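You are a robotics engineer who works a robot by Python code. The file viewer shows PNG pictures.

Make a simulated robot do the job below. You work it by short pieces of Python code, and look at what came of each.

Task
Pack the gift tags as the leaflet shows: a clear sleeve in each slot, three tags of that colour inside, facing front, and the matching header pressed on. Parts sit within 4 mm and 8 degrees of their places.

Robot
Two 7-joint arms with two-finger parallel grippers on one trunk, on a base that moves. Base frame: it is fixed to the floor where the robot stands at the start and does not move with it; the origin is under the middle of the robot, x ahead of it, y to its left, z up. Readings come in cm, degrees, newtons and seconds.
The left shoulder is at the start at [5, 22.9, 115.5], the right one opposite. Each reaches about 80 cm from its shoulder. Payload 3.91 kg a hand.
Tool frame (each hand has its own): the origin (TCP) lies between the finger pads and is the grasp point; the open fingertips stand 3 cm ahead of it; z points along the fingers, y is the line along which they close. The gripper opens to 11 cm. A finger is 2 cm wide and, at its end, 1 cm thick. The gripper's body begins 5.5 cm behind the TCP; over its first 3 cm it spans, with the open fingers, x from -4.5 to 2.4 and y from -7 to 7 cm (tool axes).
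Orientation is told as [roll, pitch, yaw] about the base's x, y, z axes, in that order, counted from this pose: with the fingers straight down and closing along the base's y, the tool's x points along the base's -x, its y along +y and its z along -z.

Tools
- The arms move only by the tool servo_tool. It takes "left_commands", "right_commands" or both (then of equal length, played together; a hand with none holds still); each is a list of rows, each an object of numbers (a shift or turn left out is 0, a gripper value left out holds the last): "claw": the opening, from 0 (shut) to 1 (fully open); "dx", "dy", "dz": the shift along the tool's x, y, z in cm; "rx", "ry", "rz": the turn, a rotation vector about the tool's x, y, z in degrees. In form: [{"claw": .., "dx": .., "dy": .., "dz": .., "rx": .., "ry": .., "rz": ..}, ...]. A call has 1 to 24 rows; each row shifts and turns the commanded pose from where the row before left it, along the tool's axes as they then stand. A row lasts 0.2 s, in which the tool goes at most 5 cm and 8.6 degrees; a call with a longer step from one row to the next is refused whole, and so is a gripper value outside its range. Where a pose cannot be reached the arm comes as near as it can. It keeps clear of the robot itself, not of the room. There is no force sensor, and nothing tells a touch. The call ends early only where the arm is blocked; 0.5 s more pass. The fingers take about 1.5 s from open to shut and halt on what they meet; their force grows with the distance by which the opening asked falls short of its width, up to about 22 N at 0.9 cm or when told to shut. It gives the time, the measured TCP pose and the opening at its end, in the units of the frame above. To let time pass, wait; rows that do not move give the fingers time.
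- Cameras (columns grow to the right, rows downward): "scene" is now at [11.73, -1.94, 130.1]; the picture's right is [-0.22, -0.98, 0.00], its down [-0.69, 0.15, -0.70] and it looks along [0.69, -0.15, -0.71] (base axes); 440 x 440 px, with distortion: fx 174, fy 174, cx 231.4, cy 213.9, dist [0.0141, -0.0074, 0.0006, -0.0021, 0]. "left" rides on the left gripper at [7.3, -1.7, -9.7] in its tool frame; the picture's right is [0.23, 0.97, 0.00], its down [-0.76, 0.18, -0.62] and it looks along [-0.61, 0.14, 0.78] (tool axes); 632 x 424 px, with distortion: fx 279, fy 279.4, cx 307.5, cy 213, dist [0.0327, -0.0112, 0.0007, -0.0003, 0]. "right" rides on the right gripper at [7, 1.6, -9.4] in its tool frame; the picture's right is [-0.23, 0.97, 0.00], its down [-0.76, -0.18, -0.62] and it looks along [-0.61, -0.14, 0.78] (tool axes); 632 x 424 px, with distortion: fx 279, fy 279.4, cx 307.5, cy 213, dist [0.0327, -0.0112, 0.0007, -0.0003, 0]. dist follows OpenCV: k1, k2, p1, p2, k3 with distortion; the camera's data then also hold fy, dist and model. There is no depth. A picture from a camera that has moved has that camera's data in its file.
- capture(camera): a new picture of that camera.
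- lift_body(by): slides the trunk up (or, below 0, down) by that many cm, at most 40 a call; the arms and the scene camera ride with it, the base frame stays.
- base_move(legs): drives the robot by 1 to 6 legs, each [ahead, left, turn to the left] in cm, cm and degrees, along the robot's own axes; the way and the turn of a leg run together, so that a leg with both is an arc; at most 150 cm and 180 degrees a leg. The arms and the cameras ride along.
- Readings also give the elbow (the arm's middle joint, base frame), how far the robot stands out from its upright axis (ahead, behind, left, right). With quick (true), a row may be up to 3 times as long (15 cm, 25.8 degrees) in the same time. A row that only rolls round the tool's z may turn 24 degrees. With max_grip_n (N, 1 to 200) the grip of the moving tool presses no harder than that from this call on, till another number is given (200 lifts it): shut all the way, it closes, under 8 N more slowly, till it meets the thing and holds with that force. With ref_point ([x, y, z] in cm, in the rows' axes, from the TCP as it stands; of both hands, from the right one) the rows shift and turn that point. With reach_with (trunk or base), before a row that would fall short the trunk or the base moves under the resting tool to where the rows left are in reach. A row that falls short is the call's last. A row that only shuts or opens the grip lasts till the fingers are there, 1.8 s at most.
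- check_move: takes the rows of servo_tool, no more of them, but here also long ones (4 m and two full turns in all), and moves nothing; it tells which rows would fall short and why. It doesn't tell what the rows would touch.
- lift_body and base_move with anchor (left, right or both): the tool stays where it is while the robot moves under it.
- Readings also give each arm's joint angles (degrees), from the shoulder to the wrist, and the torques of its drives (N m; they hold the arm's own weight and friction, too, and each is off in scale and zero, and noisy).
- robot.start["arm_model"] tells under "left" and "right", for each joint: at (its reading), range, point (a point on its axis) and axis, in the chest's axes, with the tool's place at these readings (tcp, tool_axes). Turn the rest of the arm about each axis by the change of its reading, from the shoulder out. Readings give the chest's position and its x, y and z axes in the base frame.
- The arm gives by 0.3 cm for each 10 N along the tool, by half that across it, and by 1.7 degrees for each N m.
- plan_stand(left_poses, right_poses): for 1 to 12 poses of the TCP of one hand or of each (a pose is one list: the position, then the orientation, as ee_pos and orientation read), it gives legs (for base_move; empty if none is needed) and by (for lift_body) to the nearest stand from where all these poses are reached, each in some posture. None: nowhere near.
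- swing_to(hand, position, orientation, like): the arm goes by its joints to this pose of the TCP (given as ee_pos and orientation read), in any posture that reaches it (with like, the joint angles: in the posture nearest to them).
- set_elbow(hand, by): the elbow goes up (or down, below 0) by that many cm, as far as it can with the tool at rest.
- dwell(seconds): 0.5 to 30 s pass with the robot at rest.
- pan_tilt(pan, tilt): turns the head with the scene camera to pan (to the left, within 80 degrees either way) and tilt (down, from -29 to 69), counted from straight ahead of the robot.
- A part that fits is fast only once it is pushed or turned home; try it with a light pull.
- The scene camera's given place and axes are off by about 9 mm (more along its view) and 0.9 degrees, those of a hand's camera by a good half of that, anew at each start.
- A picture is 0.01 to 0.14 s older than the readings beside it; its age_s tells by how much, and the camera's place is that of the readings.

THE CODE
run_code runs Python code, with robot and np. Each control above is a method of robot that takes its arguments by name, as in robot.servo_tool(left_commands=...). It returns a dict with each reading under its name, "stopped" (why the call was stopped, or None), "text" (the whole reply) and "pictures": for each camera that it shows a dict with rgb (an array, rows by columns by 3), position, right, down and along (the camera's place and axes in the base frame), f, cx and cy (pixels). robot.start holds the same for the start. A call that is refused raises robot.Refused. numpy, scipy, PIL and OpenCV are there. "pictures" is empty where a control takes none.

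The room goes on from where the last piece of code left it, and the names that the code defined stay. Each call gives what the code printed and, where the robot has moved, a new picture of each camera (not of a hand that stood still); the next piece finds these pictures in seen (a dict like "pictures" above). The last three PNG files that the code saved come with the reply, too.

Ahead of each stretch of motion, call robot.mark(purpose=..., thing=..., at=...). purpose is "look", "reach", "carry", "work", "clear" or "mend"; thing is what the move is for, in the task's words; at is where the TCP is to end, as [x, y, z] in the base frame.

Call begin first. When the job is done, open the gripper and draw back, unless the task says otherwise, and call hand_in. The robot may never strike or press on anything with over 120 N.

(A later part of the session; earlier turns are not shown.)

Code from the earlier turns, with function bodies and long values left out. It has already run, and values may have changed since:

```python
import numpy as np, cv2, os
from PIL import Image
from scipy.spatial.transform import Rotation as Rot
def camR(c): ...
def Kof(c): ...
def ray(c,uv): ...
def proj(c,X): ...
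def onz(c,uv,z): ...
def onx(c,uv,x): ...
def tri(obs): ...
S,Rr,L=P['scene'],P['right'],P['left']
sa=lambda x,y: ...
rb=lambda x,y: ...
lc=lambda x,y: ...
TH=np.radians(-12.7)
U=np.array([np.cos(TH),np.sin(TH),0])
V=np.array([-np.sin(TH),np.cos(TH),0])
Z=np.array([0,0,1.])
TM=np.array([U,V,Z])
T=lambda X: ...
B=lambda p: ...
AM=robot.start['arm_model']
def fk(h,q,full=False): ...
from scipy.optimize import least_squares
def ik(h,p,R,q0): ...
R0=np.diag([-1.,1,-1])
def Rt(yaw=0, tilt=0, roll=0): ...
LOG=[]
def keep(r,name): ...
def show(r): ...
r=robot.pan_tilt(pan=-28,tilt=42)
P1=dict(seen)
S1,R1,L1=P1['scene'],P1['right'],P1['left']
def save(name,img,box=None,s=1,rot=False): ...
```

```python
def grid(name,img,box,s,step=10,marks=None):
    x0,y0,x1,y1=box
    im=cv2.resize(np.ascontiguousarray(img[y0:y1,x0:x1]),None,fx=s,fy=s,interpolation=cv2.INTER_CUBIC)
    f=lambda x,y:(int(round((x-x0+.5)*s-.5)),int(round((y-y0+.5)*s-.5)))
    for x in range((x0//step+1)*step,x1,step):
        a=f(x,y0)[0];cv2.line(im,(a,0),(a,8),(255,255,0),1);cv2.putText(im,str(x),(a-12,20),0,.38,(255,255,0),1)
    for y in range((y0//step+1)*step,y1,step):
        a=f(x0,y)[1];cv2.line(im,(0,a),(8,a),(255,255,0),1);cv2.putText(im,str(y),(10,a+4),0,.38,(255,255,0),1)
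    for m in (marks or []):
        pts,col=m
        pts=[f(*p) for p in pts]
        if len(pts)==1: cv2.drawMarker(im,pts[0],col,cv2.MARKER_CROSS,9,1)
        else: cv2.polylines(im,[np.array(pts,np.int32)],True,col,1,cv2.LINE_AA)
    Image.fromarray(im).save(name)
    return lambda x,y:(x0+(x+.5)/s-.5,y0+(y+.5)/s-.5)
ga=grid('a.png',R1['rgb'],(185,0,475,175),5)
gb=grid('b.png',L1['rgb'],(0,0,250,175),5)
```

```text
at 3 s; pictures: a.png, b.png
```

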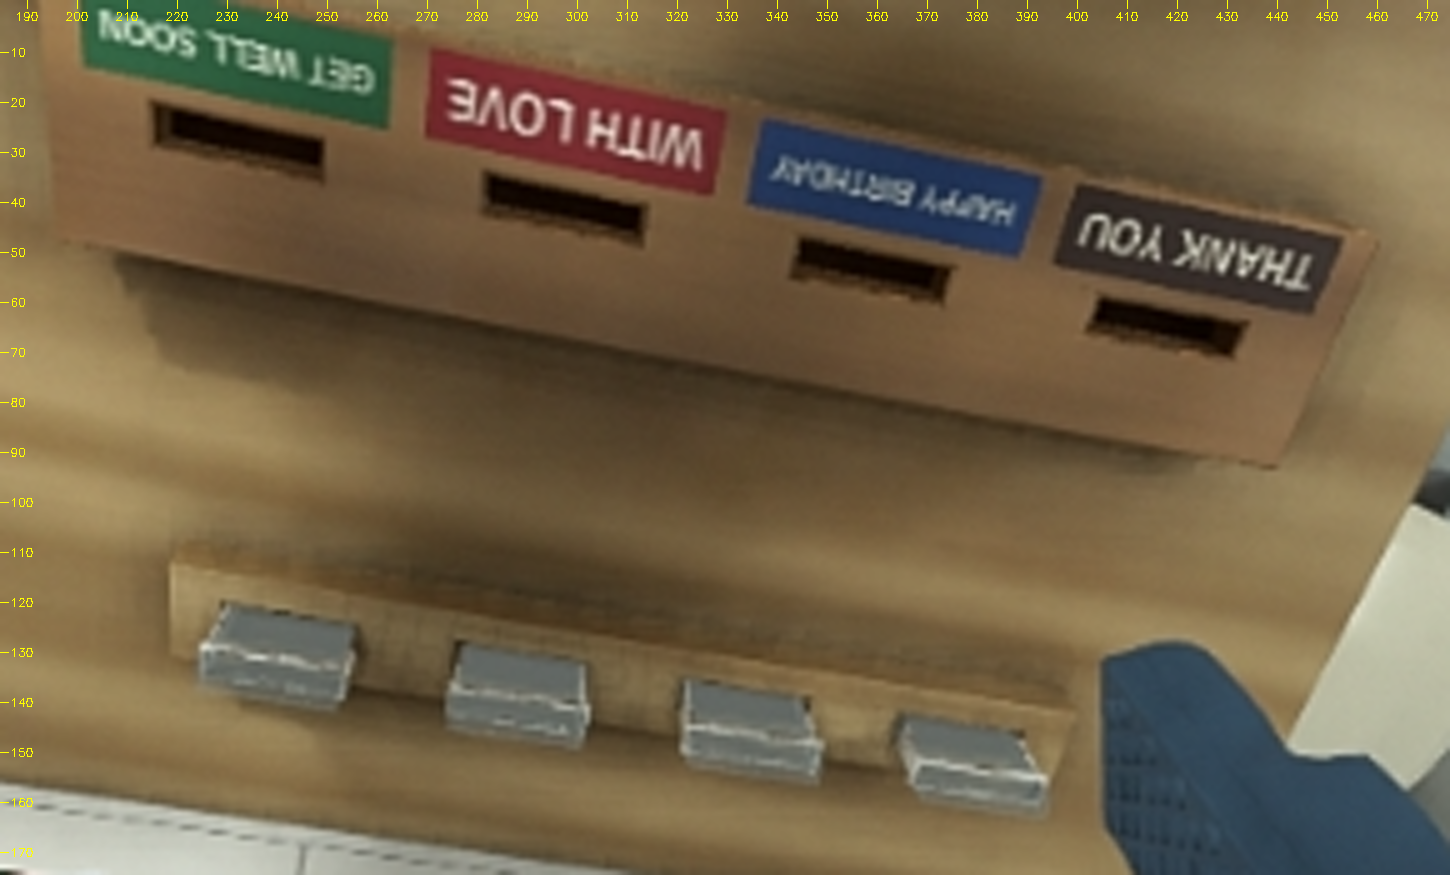

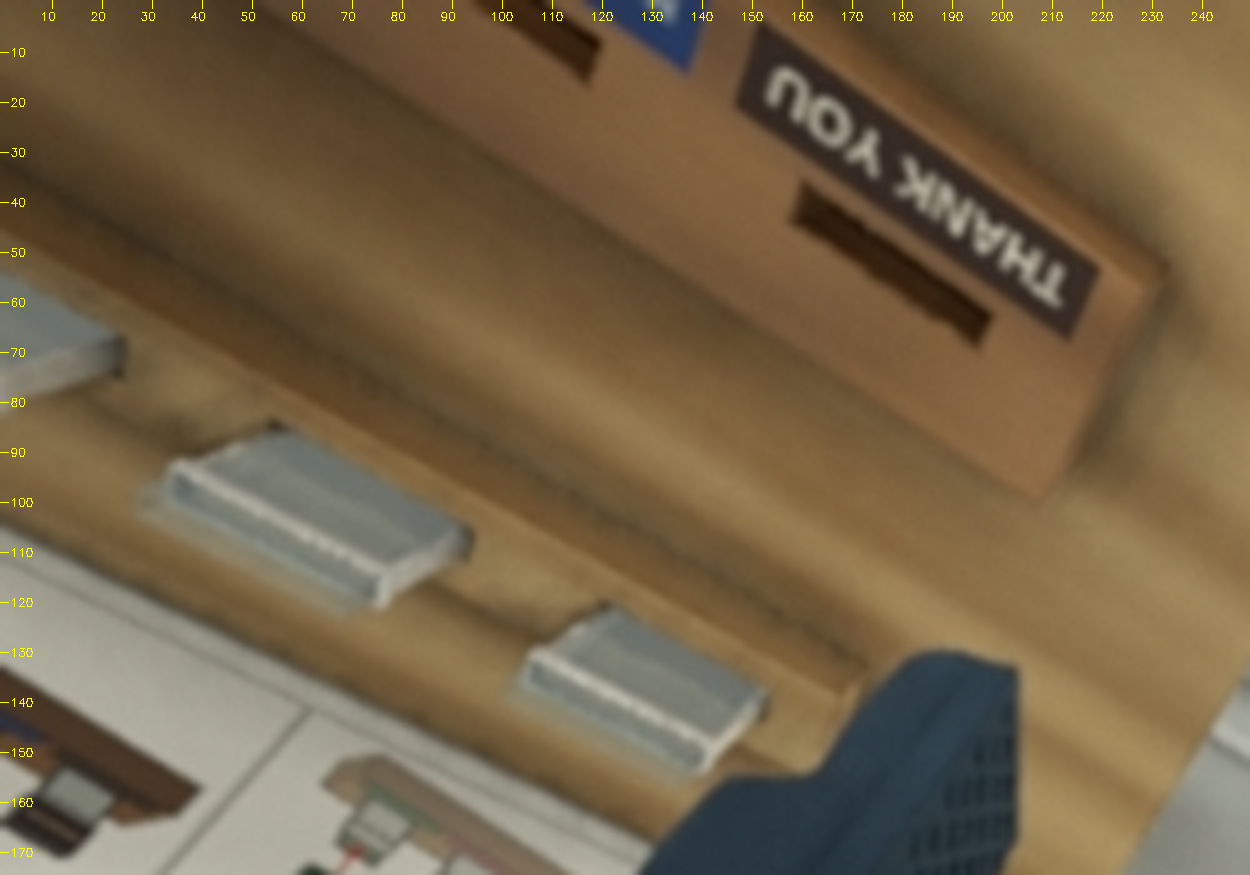

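```python
def tt(obs):
    X,e=tri(obs);return T(X),e
print('slot1',tt([(R1,ga(1168,327)),(L1,gb(892,264)),(Rr,rb(1196,195)),(L,lc(965,437))]))
print('slot1 R only',tt([(R1,ga(1168,327)),(Rr,rb(1196,195))]))
print('slot2 R only',tt([(R1,ga(872,270)),(Rr,rb(1048,197))]))
print('slot1 corners',tt([(R1,ga(1249,321)),(L1,gb(993,316))]),tt([(R1,ga(1087,332)),(L1,gb(790,220))]))
print('sl1 front top',tt([(R1,ga(912,760)),(L1,gb(538,655))]),tt([(R1,ga(1045,785)),(L1,gb(715,745))]))
print('sl1 front bottom',tt([(R1,ga(905,715)),(L1,gb(612,608))]),tt([(R1,ga(1025,735)),(L1,gb(765,692))]))
print('sl2 front top',tt([(R1,ga(683,722)),(L1,gb(180,466))]),tt([(R1,ga(820,745)),(L1,gb(388,577))]))
print('sl2 back top',tt([(R1,ga(683,758)),(L1,gb(138,505))]),tt([(R1,ga(818,780)),(L1,gb(350,618))]))
for uv in [(238,141),(564,210),(872,270),(1168,327)]: print(T(onz(R1,ga(*uv),80)))
s1=lambda x,y:(120+x/5-.4,140+y/5-.4)
r1c=lambda x,y:((1000-x)/5-.4,(1250-y)/5-.4)
print('red3 top',tt([(S,sa(727,303)),(S1,s1(765,300)),(R1,r1c(500,238))]))
print('brown2 top',tt([(S,sa(728,387)),(S1,s1(795,407)),(R1,r1c(543,560)),]))
print('green1 top',tt([(S,sa(729,472)),(S1,s1(833,526)),(R1,r1c(612,950)),(Rr,rb(467,339))]))
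print('green1 base',tt([(S,sa(729,521)),(S1,s1(817,580)),(R1,r1c(480,985)),(Rr,rb(469,285))]))
print('blue hdr',T(onz(R1,r1c(870,190),79.5)))
print('leaflet top',tt([(S,sa(196,88)),(S1,s1(95,100))]), T(onx(S1,s1(687,60),85)))
```

```text
slot1 (array([59.02, 41.37, 79.15]), [0.23, 0.38, 0.54, 0.95])
slot1 R only (array([59.22, 41.23, 78.66]), [0.12, 0.12])
slot2 R only (array([59.2 , 32.57, 78.83]), [0.08, 0.08])
slot1 corners (array([58.54, 43.44, 78.71]), [0.07, 0.07]) (array([59.45, 38.93, 79.  ]), [0.14, 0.14])
sl1 front top (array([72.01, 37.43, 81.5 ]), [0.16, 0.16]) (array([72.01, 41.9 , 81.52]), [0.04, 0.04])
sl1 front bottom (array([71.82, 37.65, 78.34]), [0.11, 0.11]) (array([71.75, 41.85, 78.46]), [0.08, 0.08])
sl2 front top (array([71.73, 29.79, 81.98]), [0.11, 0.11]) (array([71.72, 34.2 , 82.03]), [0.1, 0.1])
sl2 back top (array([72.31, 29.86, 83.29]), [0.11, 0.11]) (array([72.37, 34.19, 83.26]), [0.15, 0.15])
[59.01 15.62 80.  ]
[59.04 24.04 80.  ]
[58.99 32.4  80.  ]
[58.96 40.8  80.  ]
red3 top (array([82.07, -0.61, 90.42]), [0.13, 0.15, 0.07])
brown2 top (array([73.41, -0.79, 87.61]), [0.27, 0.09, 0.18])
green1 top (array([64.72, -1.2 , 85.29]), [0.54, 0.06, 0.09, 0.49])
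green1 base (array([64.73, -1.21, 79.77]), [0.47, 0.22, 0.22, 0.38])
blue hdr [ 96.49 -23.62  79.5 ]
leaflet top (array([ 95.44,  47.41, 102.92]), [0.93, 0.93]) [ 85.68   6.45 107.8 ]
at 3 s; pictures: none, as the robot has not moved
```

```python
from scipy.spatial.transform import Slerp
def pose_of(r,h='right'):
    p=np.array(r[h+'_ee_pos'],float);R=Rot.from_euler('xyz',r[h+'_orientation'],degrees=True).as_matrix()@R0
    return TM@p,TM@R
def ypr(R): return Rot.from_matrix(R@R0.T).as_euler('xyz',degrees=True).round(2)
CMD={h:pose_of(r,h) for h in ('left','right')}
LAST=r
def rows_from(poses,p,R,claws=None):
    rows=[]
    for i,(p2,R2) in enumerate(poses):
        d=R.T@(p2-p);w=Rot.from_matrix(R.T@R2).as_rotvec(degrees=True)
        row=dict(dx=d[0],dy=d[1],dz=d[2],rx=w[0],ry=w[1],rz=w[2]);row={k:float(v) for k,v in row.items()}
        if claws is not None and claws[i] is not None: row['claw']=float(claws[i])
        rows.append(row);p,R=p2,R2
    return rows
def seg(p,R,p2,R2,step=4.0,rstep=8.0,n=None):
    p2=np.array(p2,float)
    ang=np.degrees(Rot.from_matrix(R.T@R2).magnitude())
    n=n or max(1,int(np.ceil(max(np.linalg.norm(p2-p)/step,ang/rstep))))
    sl=Slerp([0,1],Rot.from_matrix([R,R2]))
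    return [(p+(p2-p)*(i+1)/n,sl((i+1)/n).as_matrix()) for i in range(n)]
p,R=CMD['right'];print(p,ypr(R))
wp=seg(p,R,(69,42,99),Rt(-90))
rr=rows_from(wp,p,R,[0.4]*len(wp))
pl,Rl=CMD['left'];wl=seg(pl,Rl,(37,68,101),Rl,n=len(wp));rl=rows_from(wl,pl,Rl)
print(len(rr));print(robot.check_move(left_commands=rl,right_commands=rr)['text'])
```

```text
[ 60.45708629  25.61801743 113.73      ] [ 0.1  0.  22.9]
15
every row is in reach
at 3 s; pictures: scene
```

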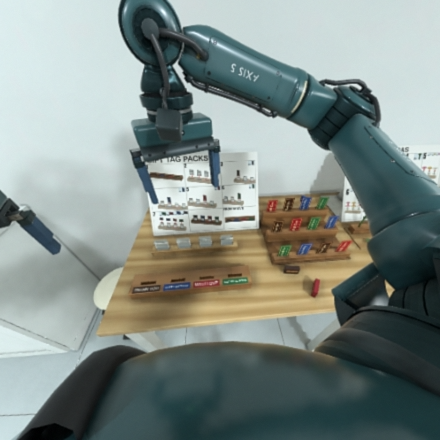

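```python
VIEWS=[]
def after(r,name):
    global LAST
    LAST=r;keep(r,name)
    p,R=pose_of(r);pc,Rc=CMD['right']
    print(name,'t',r['time_s'],'stopped',r['stopped'],'| pos',p.round(2),'ori',ypr(R),'gap',r['right_finger_gap'],'| err',(p-pc).round(2),Rot.from_matrix(R@Rc.T).as_rotvec(degrees=True).round(2))
    print('   q',r['right_joint angles'],'elbow',T(r['right_elbow']),'chest z',r['chest position'][2],'tq',r['right_joint torques'])
robot.mark(purpose='reach',thing='first clear sleeve',at=B((69,42,99)).round(1).tolist())
r=robot.servo_tool(left_commands=rl,right_commands=rr)
CMD['right']=wp[-1];CMD['left']=wl[-1]
after(r,'above sl1');print(r['pictures'].keys())
```

```text
above sl1 t 7.0 stopped None | pos [69.   41.97 98.91] ori [  0.   -0.1 -90.2] gap 4.38 | err [ 0.   -0.03 -0.09] [-0.1  0.  -0.2]
   q [97.1, 1.5, -98.7, 57.4, -79.5, 86.9, -11.8] elbow [ 60.44  12.96 119.29] chest z 115.71 tq [16.13, 0.75, 6.11, -2.26, 0.1, 0.01, -0.16]
dict_keys([])
at 7 s; pictures: scene, right, left
```

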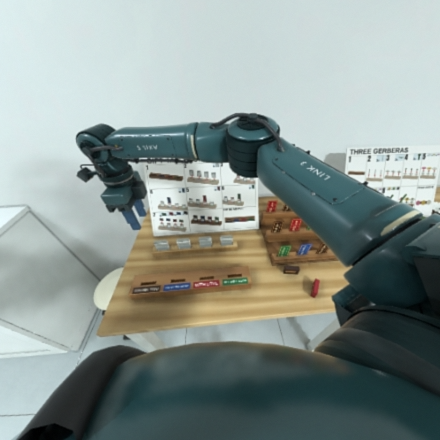

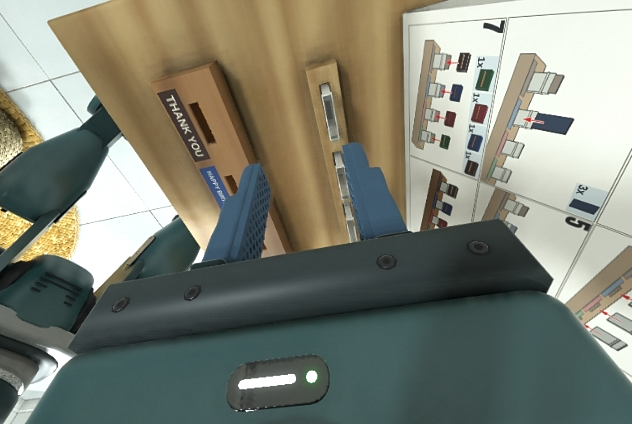

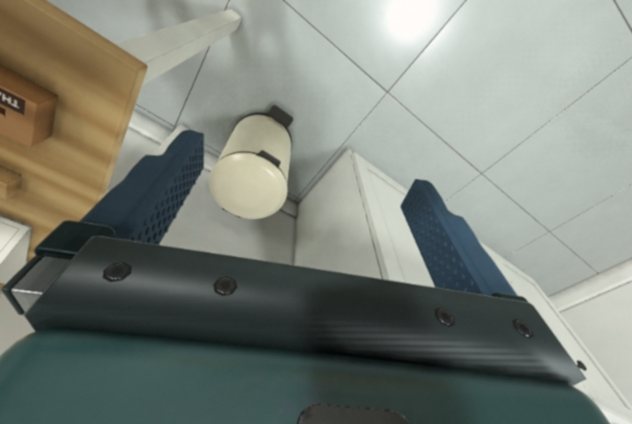

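```python
R2=seen['right'];VIEWS.append(('R2',R2,LAST))
ga=grid('a.png',R2['rgb'],(290,50,390,180),8)
gb=grid('b.png',R2['rgb'],(140,50,280,210),7)
im=Image.fromarray(R2['rgb']).crop((400,10,632,240)).resize((232*5,230*5),Image.BICUBIC).rotate(90,expand=True);im.save('c.png')
```

```text
at 7 s; pictures: a.png, b.png, c.png
```

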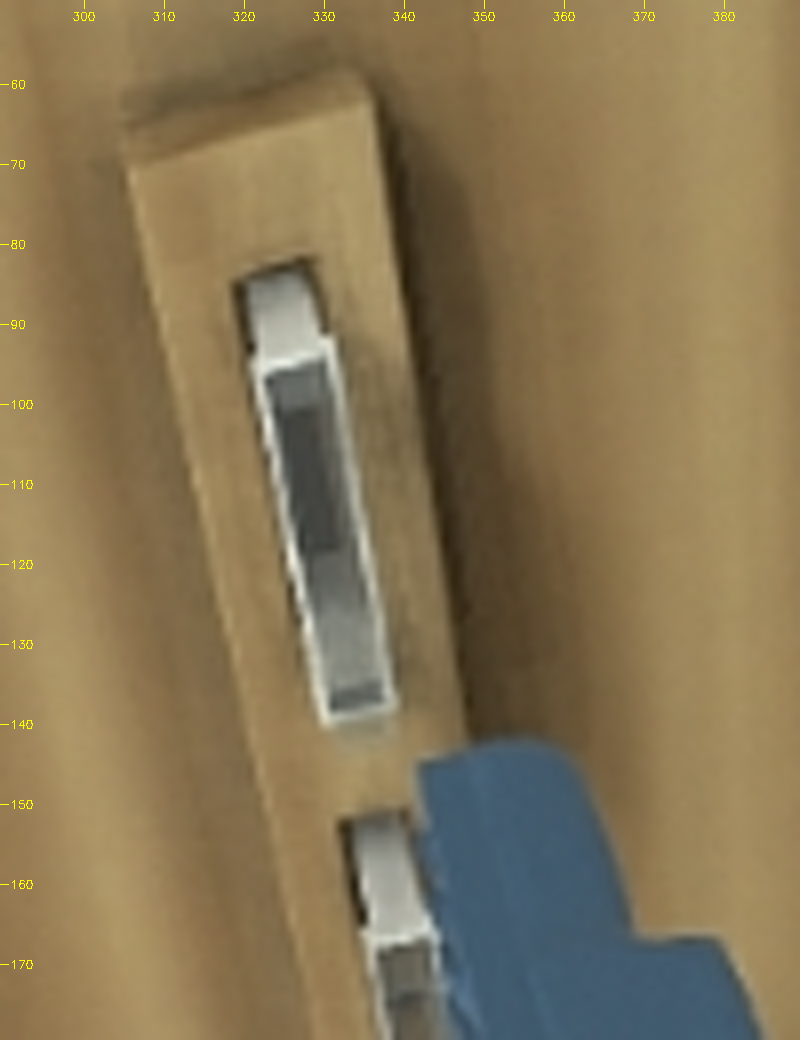

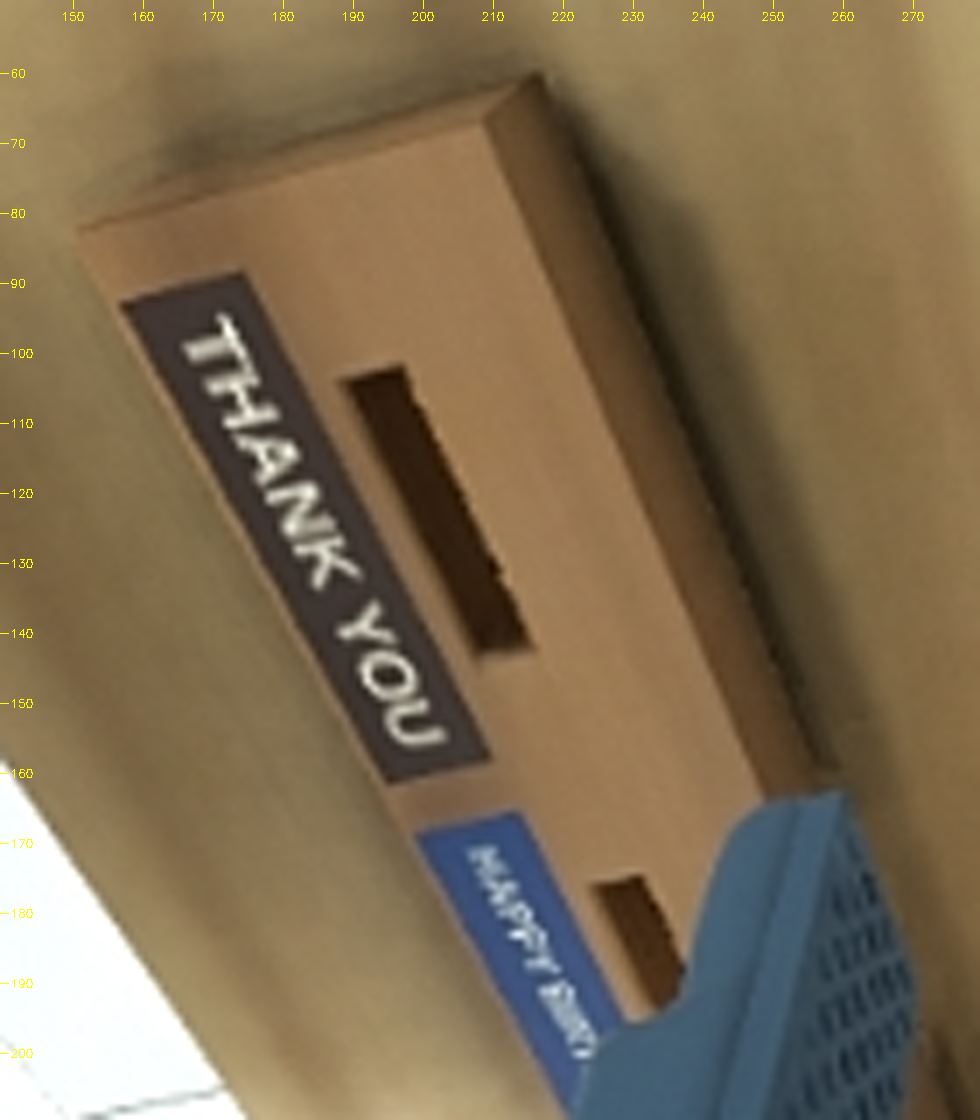

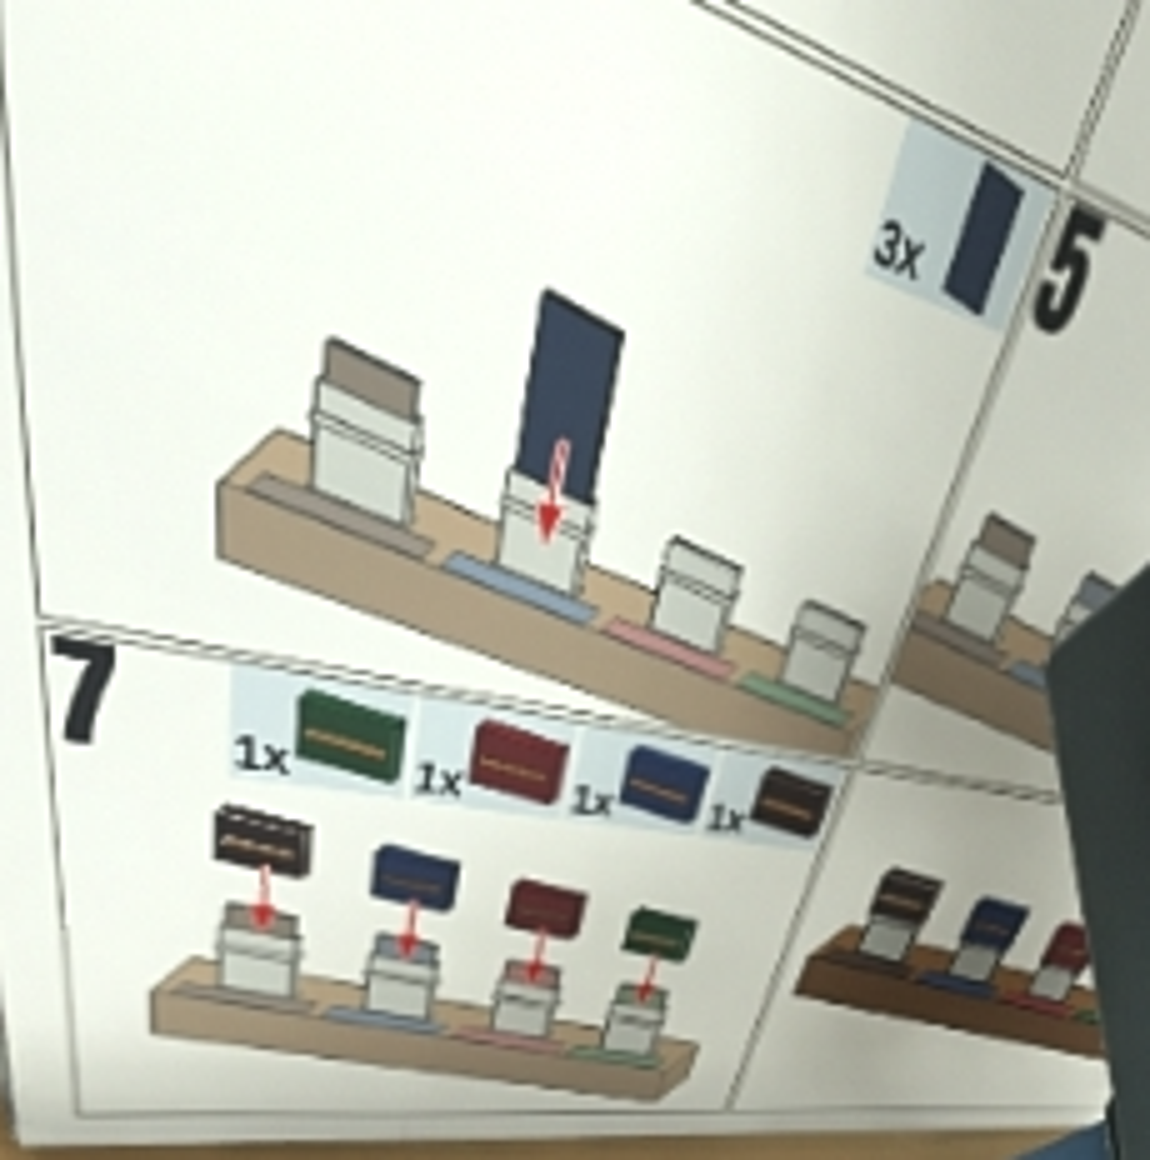

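```python
for uv in [(253,358),(335,337),(398,712),(325,727)]: print('rim',T(onz(R2,ga(*uv),82)))
for uv in [(338,380),(407,365),(537,650),(472,662)]: print('slot',T(onz(R2,gb(*uv),79)))
g1=lambda x,y:(185+(x+.5)/5-.5,(y+.5)/5-.5)
print(tt([(R2,ga(253,358)),(R1,g1(1045,785))]),tt([(R2,ga(325,727)),(R1,g1(912,760))]))
for a,b in [((120,302),(1343,238)),((245,271),(1313,314)),((494,761),(1053,263)),((388,785),(1078,183)),((415,832),(1043,177)),((521,811),(1020,258)),((485,122),(1277,467))]:
    print(tt([(R2,gb(*a)),(R1,g1(*b))]))
print({k:v for k,v in R2.items() if k!='rgb'})
def cam_in_tool(c,r):
    p,R=pose_of(r);return R.T@(TM@c['position']-p),(R.T@TM@camR(c).T)
for c,r_ in [(Rr,robot.start),(R1,LOG[1][1]),(R2,LAST)]:
    a,b=cam_in_tool(c,r_);print(a.round(3),b.T.round(4).tolist())
```

```text
rim [70.15 41.53 82.  ]
rim [71.08 41.54 82.  ]
rim [71.08 37.02 82.  ]
rim [70.16 37.04 82.  ]
slot [56.69 42.83 79.  ]
slot [57.76 42.8  79.  ]
slot [57.69 38.33 79.  ]
slot [56.6  38.37 79.  ]
(array([70.69, 41.5 , 83.14]), [0.63, 0.63]) (array([70.66, 37.13, 82.98]), [0.58, 0.58])
(array([55.8 , 44.45, 80.99]), [0.55, 0.55])
(array([57.57, 44.47, 81.02]), [0.5, 0.5])
(array([57.54, 37.2 , 80.94]), [0.51, 0.51])
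(array([55.77, 37.18, 80.94]), [0.52, 0.52])
(array([55.78, 36.29, 80.89]), [0.54, 0.54])
(array([57.57, 36.3 , 80.95]), [0.52, 0.52])
(array([61.34, 45.38, 80.9 ]), [0.5, 0.5])
{'position': array([ 79.67,  32.36, 108.33]), 'right': array([ 0.8993, -0.4372,  0.0019]), 'down': array([-0.3422, -0.7011,  0.6256]), 'along': array([-0.2722, -0.5633, -0.7802]), 'f': 279.0, 'cx': 307.5, 'cy': 213.0, 'fy': 279.4, 'dist': array([ 0.0327, -0.0112,  0.0007, -0.0003,  0.    ]), 'model': 'radial', 'age_s': 0.108}
[ 6.95   1.564 -9.393] [[-0.2268, 0.9739, -0.0016], [-0.7609, -0.1782, -0.6238], [-0.6079, -0.1403, 0.7815]]
[ 6.901  1.644 -9.237] [[-0.226, 0.9742, 0.0021], [-0.7627, -0.1756, -0.6225], [-0.6061, -0.1423, 0.7826]]
[ 7.106  1.58  -9.432] [[-0.2254, 0.9742, -0.0015], [-0.7609, -0.177, -0.6243], [-0.6085, -0.1396, 0.7813]]
at 7 s; pictures: none, as the robot has not moved
```

```python
K=Kof(R2);DIST=np.array(R2['dist'])
HE_t0=np.array([6.99,1.6,-9.37]);HE_R0=Rot.from_matrix([cam_in_tool(c,r_)[1] for c,r_ in [(Rr,robot.start),(R1,LOG[1][1]),(R2,LAST)]]).mean().as_matrix()
def pj(Y): return cv2.projectPoints(np.atleast_2d(np.array(Y,float)),np.zeros(3),np.zeros(3),K,DIST)[0][:,0]
def ptool(X,t=HE_t0,R=HE_R0): return pj((np.atleast_2d(X)-t)@R)
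def fing(g,**k): return [(ptool([[1,s*g/2,3],[-1,s*g/2,3],[-1,s*g/2,-3],[1,s*g/2,-3]],**k),(255,0,0)) for s in (-1,1)]
ga=grid('a.png',R1['rgb'],(120,110,500,280),4,marks=fing(11))
gb=grid('b.png',R2['rgb'],(180,125,420,275),6,marks=fing(4.38))
```

```text
at 7 s; pictures: a.png, b.png
```

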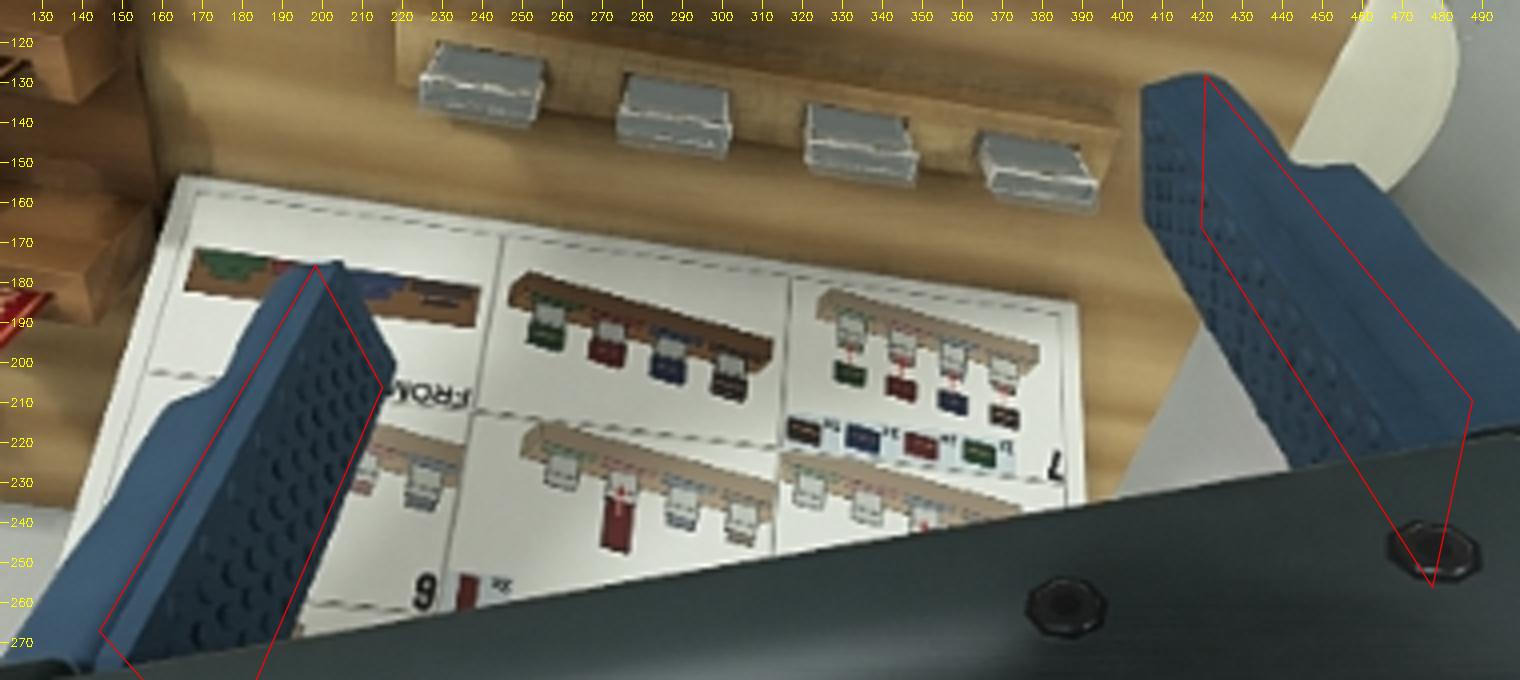

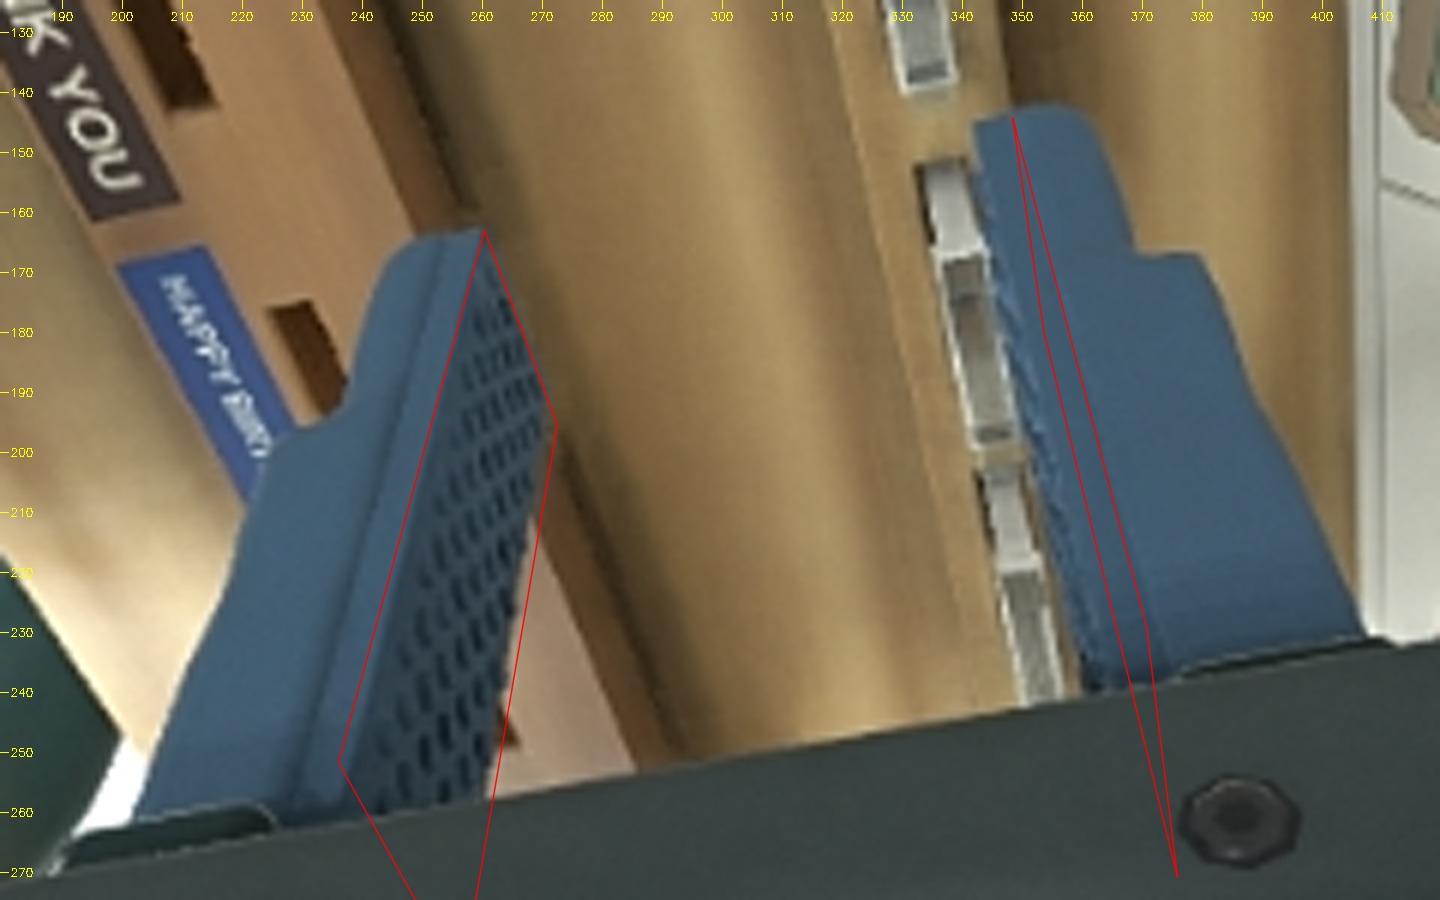

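```python
FOBS=[(11,-1,1,ga(342,262)),(11,-1,-1,ga(397,365)),(11,1,1,ga(1141,88)),(11,1,-1,ga(1143,217)),(4.38,-1,1,gb(483,227)),(4.38,-1,-1,gb(546,400)),(4.38,1,1,gb(973,123))]
class View:
    def __init__(s,name,c,r,sp=0.05,sr=0.1):
        s.name=name;s.c=c;s.rgb=c['rgb'];s.r=r
        p,R=pose_of(r)
        Rc=TM@camR(c).T@HE_R0.T;pc=TM@c['position']-Rc@HE_t0
        s.p_ee,s.R_ee,s.p_c,s.R_c=p,R,pc,Rc
        s.p0=(p+pc)/2;s.R0=Rot.from_matrix([R,Rc]).mean().as_matrix();s.d=np.zeros(6);s.sp=sp;s.sr=sr
        s.gap=r['right_finger_gap']
    def tool(s,d=None):
        d=s.d if d is None else d
        return s.p0+d[:3],Rot.from_rotvec(d[3:],degrees=True).as_matrix()@s.R0
    def cam(s,he=None,d=None):
        t,R=HE(he);p,Rt_=s.tool(d);return p+Rt_@t,Rt_@R
    def proj(s,X,he=None,d=None):
        o,R=s.cam(he,d);return pjf((np.atleast_2d(X)-o)@R,he)
    def ray(s,uv):
        Kk=K.copy();Kk[0,0]*=1+HEP[6];Kk[1,1]*=1+HEP[6]
        q=cv2.undistortPoints(np.array([[uv]],float),Kk,DIST)[0,0];o,R=s.cam();d=R@np.array([q[0],q[1],1]);return o,d/np.linalg.norm(d)
    def on(s,uv,ax,val):
        o,d=s.ray(uv);return o+d*(val-o[ax])/d[ax]
    def onplane(s,uv,X,n):
        o,d=s.ray(uv);return o+d*np.dot(np.array(X)-o,n)/np.dot(d,n)
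HEP=np.zeros(7)
def HE(he=None):
    he=HEP if he is None else he
    return HE_t0+he[:3],Rot.from_rotvec(he[3:6],degrees=True).as_matrix()@HE_R0
def pjf(Y,he=None):
    he=HEP if he is None else he
    x=Y[:,0]/Y[:,2];y=Y[:,1]/Y[:,2];r2=x*x+y*y;k1,k2,p1,p2,_=DIST;k=1+k1*r2+k2*r2*r2
    xd=x*k+2*p1*x*y+p2*(r2+2*x*x);yd=y*k+p1*(r2+2*y*y)+2*p2*x*y
    return np.c_[K[0,0]*(1+he[6])*xd+K[0,2],K[1,1]*(1+he[6])*yd+K[1,2]]
def tri2(obs):
    A=np.zeros((3,3));b=np.zeros(3)
    for v,uv in obs:
        o,d=v.ray(uv);M=np.eye(3)-np.outer(d,d);A+=M;b+=M@o
    X=np.linalg.solve(A,b)
    X=least_squares(lambda X:np.concatenate([v.proj(X)[0]-uv for v,uv in obs]),X).x
    return X.round(2),[round(float(np.linalg.norm(v.proj(X)[0]-uv)),1) for v,uv in obs]
VW={'R0':View('R0',Rr,robot.start,0.3,0.3),'R1':View('R1',R1,LOG[1][1]),'R2':View('R2',R2,LAST)}
g2=lambda x,y:(140+(x+.5)/7-.5,50+(y+.5)/7-.5)
LM={}
for i,(a,b,c) in enumerate([((120,302),(1343,238),(1290,151)),((245,271),(1313,314),(1270,182)),((494,761),(1053,263),(1139,183)),((388,785),(1078,183),(1155,153)),((415,832),(1043,177),(1138,153)),((521,811),(1020,258),(1122,184)),((485,122),(1277,467),(1250,239))]):
    ob={'R2':np.array(g2(*a)),'R1':np.array(g1(*b)),'R0':np.array(rb(*c))}
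    LM['m%d'%i]=dict(X=tri2([(VW[k],u) for k,u in ob.items()])[0],obs=ob,s=0.7)
FP=np.array([1.0,3.0,0.0])
from scipy.sparse import lil_matrix
def BA(sf=1e-4,verbose=True):
    global HEP,FP
    vs=[k for k in VW if any(k in l['obs'] for l in LM.values())];ls=[k for k in LM if len(LM[k]['obs'])>1]
    x0=np.r_[HEP,FP,np.concatenate([VW[k].d for k in vs]),np.concatenate([LM[k]['X'] for k in ls])]
    nv=len(vs);o2=10+6*nv
    idx={k:[i for i,l in enumerate(ls) if k in LM[l]['obs']] for k in vs}
    uv={k:np.array([LM[ls[i]]['obs'][k] for i in idx[k]]) for k in vs};sg={k:np.array([LM[ls[i]]['s'] for i in idx[k]]) for k in vs}
    def f(x):
        he=x[:7];fp=x[7:10];X=x[o2:].reshape(-1,3)
        out=[he[:3]/0.6,he[3:6]/0.6,[he[6]/sf],(fp-[1,3,0])/[0.1,0.1,0.03]]
        t,R=HE(he)
        out.append(((pjf((np.array([[sx*fp[0],sy*(g/2+fp[2]),fp[1]] for g,sy,sx,u in FOBS])-t)@R,he)-np.array([u for *_,u in FOBS]))/0.6).ravel())
        for j,k in enumerate(vs):
            d=x[10+6*j:16+6*j];out+= [d[:3]/VW[k].sp,d[3:]/VW[k].sr]
            out.append(((VW[k].proj(X[idx[k]],he,d)-uv[k])/sg[k][:,None]).ravel())
        return np.concatenate(out)
    n=len(f(x0));Sp=lil_matrix((n,len(x0)),dtype=int);row=10+2*len(FOBS);Sp[:row,:10]=1
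    for j,k in enumerate(vs):
        Sp[row:row+6,10+6*j:16+6*j]=1;row+=6
        for i in idx[k]:
            Sp[row:row+2,:7]=1;Sp[row:row+2,10+6*j:16+6*j]=1;Sp[row:row+2,o2+3*i:o2+3*i+3]=1;row+=2
    from scipy.optimize._numdiff import approx_derivative,group_columns
    import scipy.sparse as sp, scipy.sparse.linalg as sl
    Sp=Sp.tocsr();gr=group_columns(Sp);x=x0.copy()
    for it in range(8):
        e=f(x);w=1/np.sqrt(1+(e/2.5)**2) if it>1 else np.ones(n)
        J=sp.diags(w)@approx_derivative(f,x,method='2-point',abs_step=1e-6,sparsity=(Sp,gr))
        H=(J.T@J).tocsc()+1e-6*sp.eye(len(x));x=x-sl.spsolve(H,J.T@(w*e))
    HEP=x[:7];FP=x[7:10]
    for j,k in enumerate(vs): VW[k].d=x[10+6*j:16+6*j]
    for i,k in enumerate(ls): LM[k]['X']=x[o2+3*i:o2+3*i+3]
    if verbose:
        I=np.zeros((len(x),10));I[:10]=np.eye(10);sd=np.sqrt(np.diag(sl.splu(H.tocsc()).solve(I)[:10]))
        print('HE',HEP.round(3),'FP',FP.round(3),'\n sd',sd.round(3));print(' finger res',(f(x)[10:10+2*len(FOBS)]*.6).round(1))
        X=x[o2:].reshape(-1,3)
        for k in vs: print(' ',k,len(idx[k]),'rms',np.sqrt(np.mean((VW[k].proj(X[idx[k]])-uv[k])**2)).round(2),VW[k].d.round(2))
BA(0.02);BA()
for k in LM: print(k,LM[k]['X'].round(2))
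```

```text
HE [ 0.594  0.178 -1.311 -0.606 -0.108 -0.171 -0.008] FP [0.953 3.021 0.048] 
 sd [0.174 0.046 0.205 0.169 0.424 0.157 0.013 0.016 0.1   0.026]
 finger res [-0.5 -0.5 -0.1  0.4  0.3 -0.2 -0.  -0.   0.5  0.4  0.5 -0.4 -0.7  0.4]
  R0 7 rms 0.21 [-0.02  0.01  0.07  0.07  0.01  0.03]
  R1 7 rms 0.18 [ 0.    0.    0.    0.   -0.   -0.01]
  R2 7 rms 0.17 [-0.   -0.   -0.   -0.   -0.01  0.01]
HE [ 0.676  0.173 -1.408 -0.67  -0.13  -0.193 -0.   ] FP [0.954 3.021 0.049] 
 sd [0.117 0.045 0.138 0.135 0.425 0.153 0.    0.016 0.1   0.026]
 finger res [-0.5 -0.5 -0.1  0.4  0.2 -0.2 -0.  -0.1  0.5  0.3  0.5 -0.4 -0.7  0.3]
  R0 7 rms 0.2 [-0.01  0.05  0.1   0.12 -0.    0.04]
  R1 7 rms 0.16 [ 0. -0.  0.  0.  0. -0.]
  R2 7 rms 0.14 [ 0.   -0.   -0.   -0.   -0.01  0.  ]
m0 [55.36 45.16 81.24]
m1 [57.21 45.16 81.28]
m2 [57.22 37.66 81.3 ]
m3 [55.38 37.64 81.28]
m4 [55.39 36.73 81.23]
m5 [57.25 36.73 81.3 ]
m6 [61.11 46.13 81.26]
at 7 s; pictures: none, as the robot has not moved
```

```python
g3=lambda x,y:(290+(x+.5)/8-.5,50+(y+.5)/8-.5)
v1,v2=VW['R1'],VW['R2']
print(tri2([(v2,g3(253,358)),(v1,g1(1045,785))]),tri2([(v2,g3(325,727)),(v1,g1(912,760))]))
print('stand corner',tri2([(v2,g3(127,168)),(v1,g1(1074,712))]))
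print('rack foot',v2.on(g2(545,70),0,61.11))
for z in (83.3,84.3):
  for uv in [(253,358),(335,337),(398,712),(325,727)]: print('rim',v2.on(g3(*uv),2,z).round(2))
for uv in [(338,380),(407,365),(537,650),(472,662)]: print('slot',v2.on(g2(*uv),2,81.27).round(2))
for uv in [(238,141),(564,210),(872,270),(1168,327)]: print(v1.on(g1(*uv),2,81.27).round(2))
for uv in [(275,666),(518,706),(752,733),(978,772)]: print('front rim',v1.on(g1(*uv),2,83.5).round(2))
```

```text
(array([70.71, 42.17, 83.71]), [0.7, 1.2]) (array([70.71, 37.68, 83.59]), [0.4, 0.6])
stand corner (array([69.62, 43.63, 80.23]), [0.4, 0.6])
rack foot [61.11       46.11615451 77.853719  ]
rim [70.65 42.08 83.3 ]
rim [71.59 42.09 83.3 ]
rim [71.6  37.55 83.3 ]
rim [70.67 37.57 83.3 ]
rim [70.66 42.37 84.3 ]
rim [71.56 42.38 84.3 ]
rim [71.57 38.01 84.3 ]
rim [70.68 38.03 84.3 ]
slot [57.7  43.58 81.27]
slot [58.73 43.55 81.27]
slot [58.67 39.23 81.27]
slot [57.62 39.27 81.27]
[58.24 16.04 81.27]
[58.25 24.47 81.27]
[58.19 32.9  81.27]
[58.15 41.4  81.27]
front rim [71.13 17.61 83.5 ]
front rim [71.14 25.03 83.5 ]
front rim [70.79 32.41 83.5 ]
front rim [70.89 39.89 83.5 ]
at 7 s; pictures: none, as the robot has not moved
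```

```python
def go(wps,name,view=True,hold=0,**kw):
    """wps: list of dict(p,R,claw,step,n) in table axes"""
    p,R=CMD['right'];poses=[];cl=[];p0,R0_=p,R
    for w in wps:
        p2=np.array(w.get('p',p),float);R2_=w.get('R',R)
        s=seg(p,R,p2,R2_,step=w.get('step',4.0),rstep=w.get('rstep',8.0),n=w.get('n'));poses+=s;cl+=[w.get('claw')]*len(s);p,R=p2,R2_
    poses+=[(p,R)]*hold;cl+=[None]*hold
    rows=rows_from(poses,p0,R0_,cl)
    assert len(rows)<=24,len(rows)
    r=robot.servo_tool(right_commands=rows,**kw)
    CMD['right']=(p,R);after(r,name)
    if r['stopped']: print(r['text']);CMD['right']=pose_of(r)
    if view: return snap(name)
def snap(name):
    c=robot.capture(camera='right');v=View(name,c['pictures']['right'],c if 'right_ee_pos' in c else LAST);VW[name]=v;return v
def mark(purpose,thing,p): robot.mark(purpose=purpose,thing=thing,at=B(p).round(1).tolist())
RG=Rt(-90)
mark('reach','first clear sleeve',(71.1,39.9,89.8))
v=go([dict(p=(71.1,39.9,89.8),R=RG,claw=0.27,step=3)],'s1h')
print(v.p_ee.round(2),v.p_c.round(2),ypr(v.R_ee),ypr(v.R_c))
ga=grid('a.png',v.rgb,(230,60,380,230),6)
```

```text
s1h t 8.3 stopped None | pos [71.14 39.95 89.72] ori [  0.   -0.2 -90.1] gap 2.97 | err [ 0.04  0.05 -0.08] [-0.2  0.  -0.1]
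   q [88.5, 4.0, -102.7, 56.4, -84.2, 78.7, -15.0] elbow [ 61.67  12.21 114.35] chest z 115.71 tq [15.98, 0.17, 5.21, -1.68, -0.08, -0.16, -0.05]
[71.14 39.95 89.72] [71.21 39.88 89.71] [  0.   -0.2 -90.1] [  0.1   -0.18 -90.19]
at 8 s; pictures: scene, right, a.png
```

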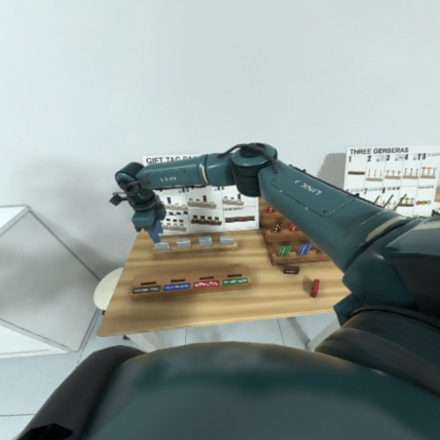

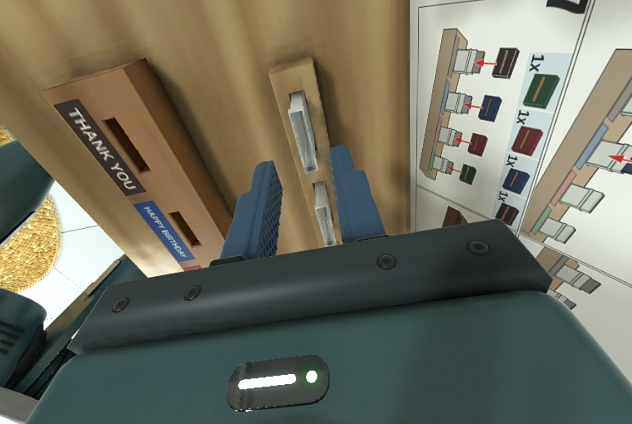

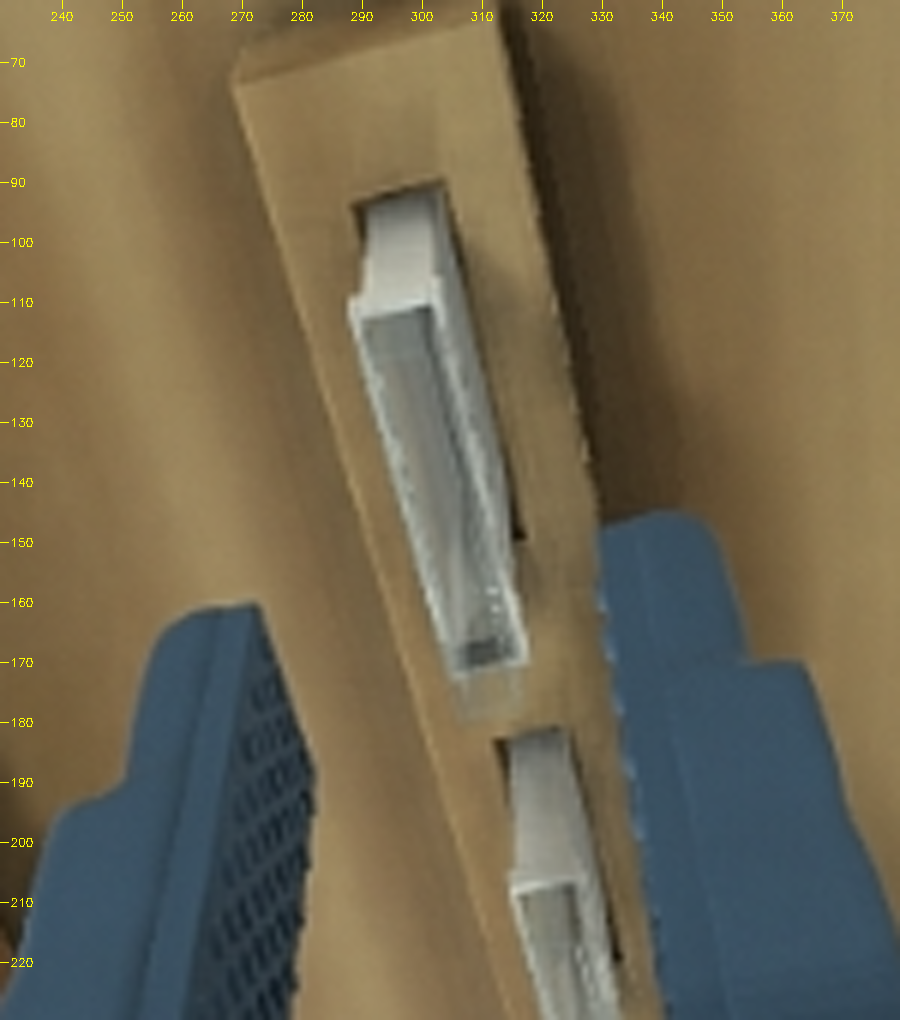

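```python
def gray(v):
    if not hasattr(v,'g'): v.g=cv2.cvtColor(v.rgb,cv2.COLOR_RGB2GRAY).astype(np.float32)
    return v.g
def handmask(v):
    if hasattr(v,'m'): return v.m
    m=np.ones((424,632),np.uint8)
    cv2.fillPoly(m,[np.array([(60,345),(88,280),(110,270),(505,205),(555,240),(560,290),(625,424),(20,424)],np.int32)],0)
    t,R=HE()
    for s in (-1,1):
        P_=[[x,s*(v.gap/2+y),z] for x in (-1.15,1.15) for y,z in ((-.1,3.15),(1.2,3.15),(1.9,1.3),(2.4,-5),(-.1,-5))]
        cv2.fillConvexPoly(m,cv2.convexHull(pjf((np.array(P_)-t)@R).astype(np.int32)),0)
    v.m=m;return m
sift=cv2.SIFT_create(contrastThreshold=0.02)
def smatch(a,b,tol=1.5):
    ka,da=sift.detectAndCompute(gray(a).astype(np.uint8),handmask(a));kb,db=sift.detectAndCompute(gray(b).astype(np.uint8),handmask(b))
    out=[]
    for m,n in cv2.BFMatcher().knnMatch(da,db,k=2):
        if m.distance<.75*n.distance:
            X,e=tri2([(a,np.array(ka[m.queryIdx].pt)),(b,np.array(kb[m.trainIdx].pt))])
            if max(e)<tol: out.append(X)
    return np.array(out)
X=smatch(VW['R2'],VW['s1h']);print(len(X))
Xl=X[(X[:,0]>79)&(X[:,0]<95)&(X[:,2]>76)]
res=least_squares(lambda a:a[0]+a[1]*(Xl[:,2]-80)+a[2]*(Xl[:,1]-35)-Xl[:,0],[82,.3,0],loss='cauchy',f_scale=.1);print(len(Xl),res.x,np.median(abs(res.fun)))
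print(X[(X[:,0]<79)])
```

```text
42
18 [81.02975897  0.48650669 -0.08529004] 0.17282144519006692
[[-85.83 -30.91  -9.3 ]
 [ 55.35  43.47  80.63]
 [ 56.16  44.13  80.81]
 [ 56.16  44.13  80.81]
 [ 55.34  42.68  80.63]
 [ 56.07  43.41  80.78]
 [ 55.35  41.89  80.63]
 [ 56.09  42.45  80.77]
 [ 57.88  47.79  77.36]
 [ 55.3   39.56  80.54]
 [ 55.98  40.58  80.73]
 [ 55.98  40.58  80.73]
 [ 55.35  38.67  80.64]
 [ 55.35  38.67  80.64]
 [ 48.47  27.37  76.99]
 [ 56.57  40.66  80.58]
 [ 55.36  37.77  80.63]
 [ 55.36  37.77  80.63]
 [ 49.94  28.69  77.33]
 [ 55.28  36.    80.44]
 [ 55.98  36.12  80.31]
 [ 57.9   39.6   80.45]
 [ 61.93  46.75  76.79]
 [ 70.73  41.77  82.35]]
at 8 s; pictures: none, as the robot has not moved
```

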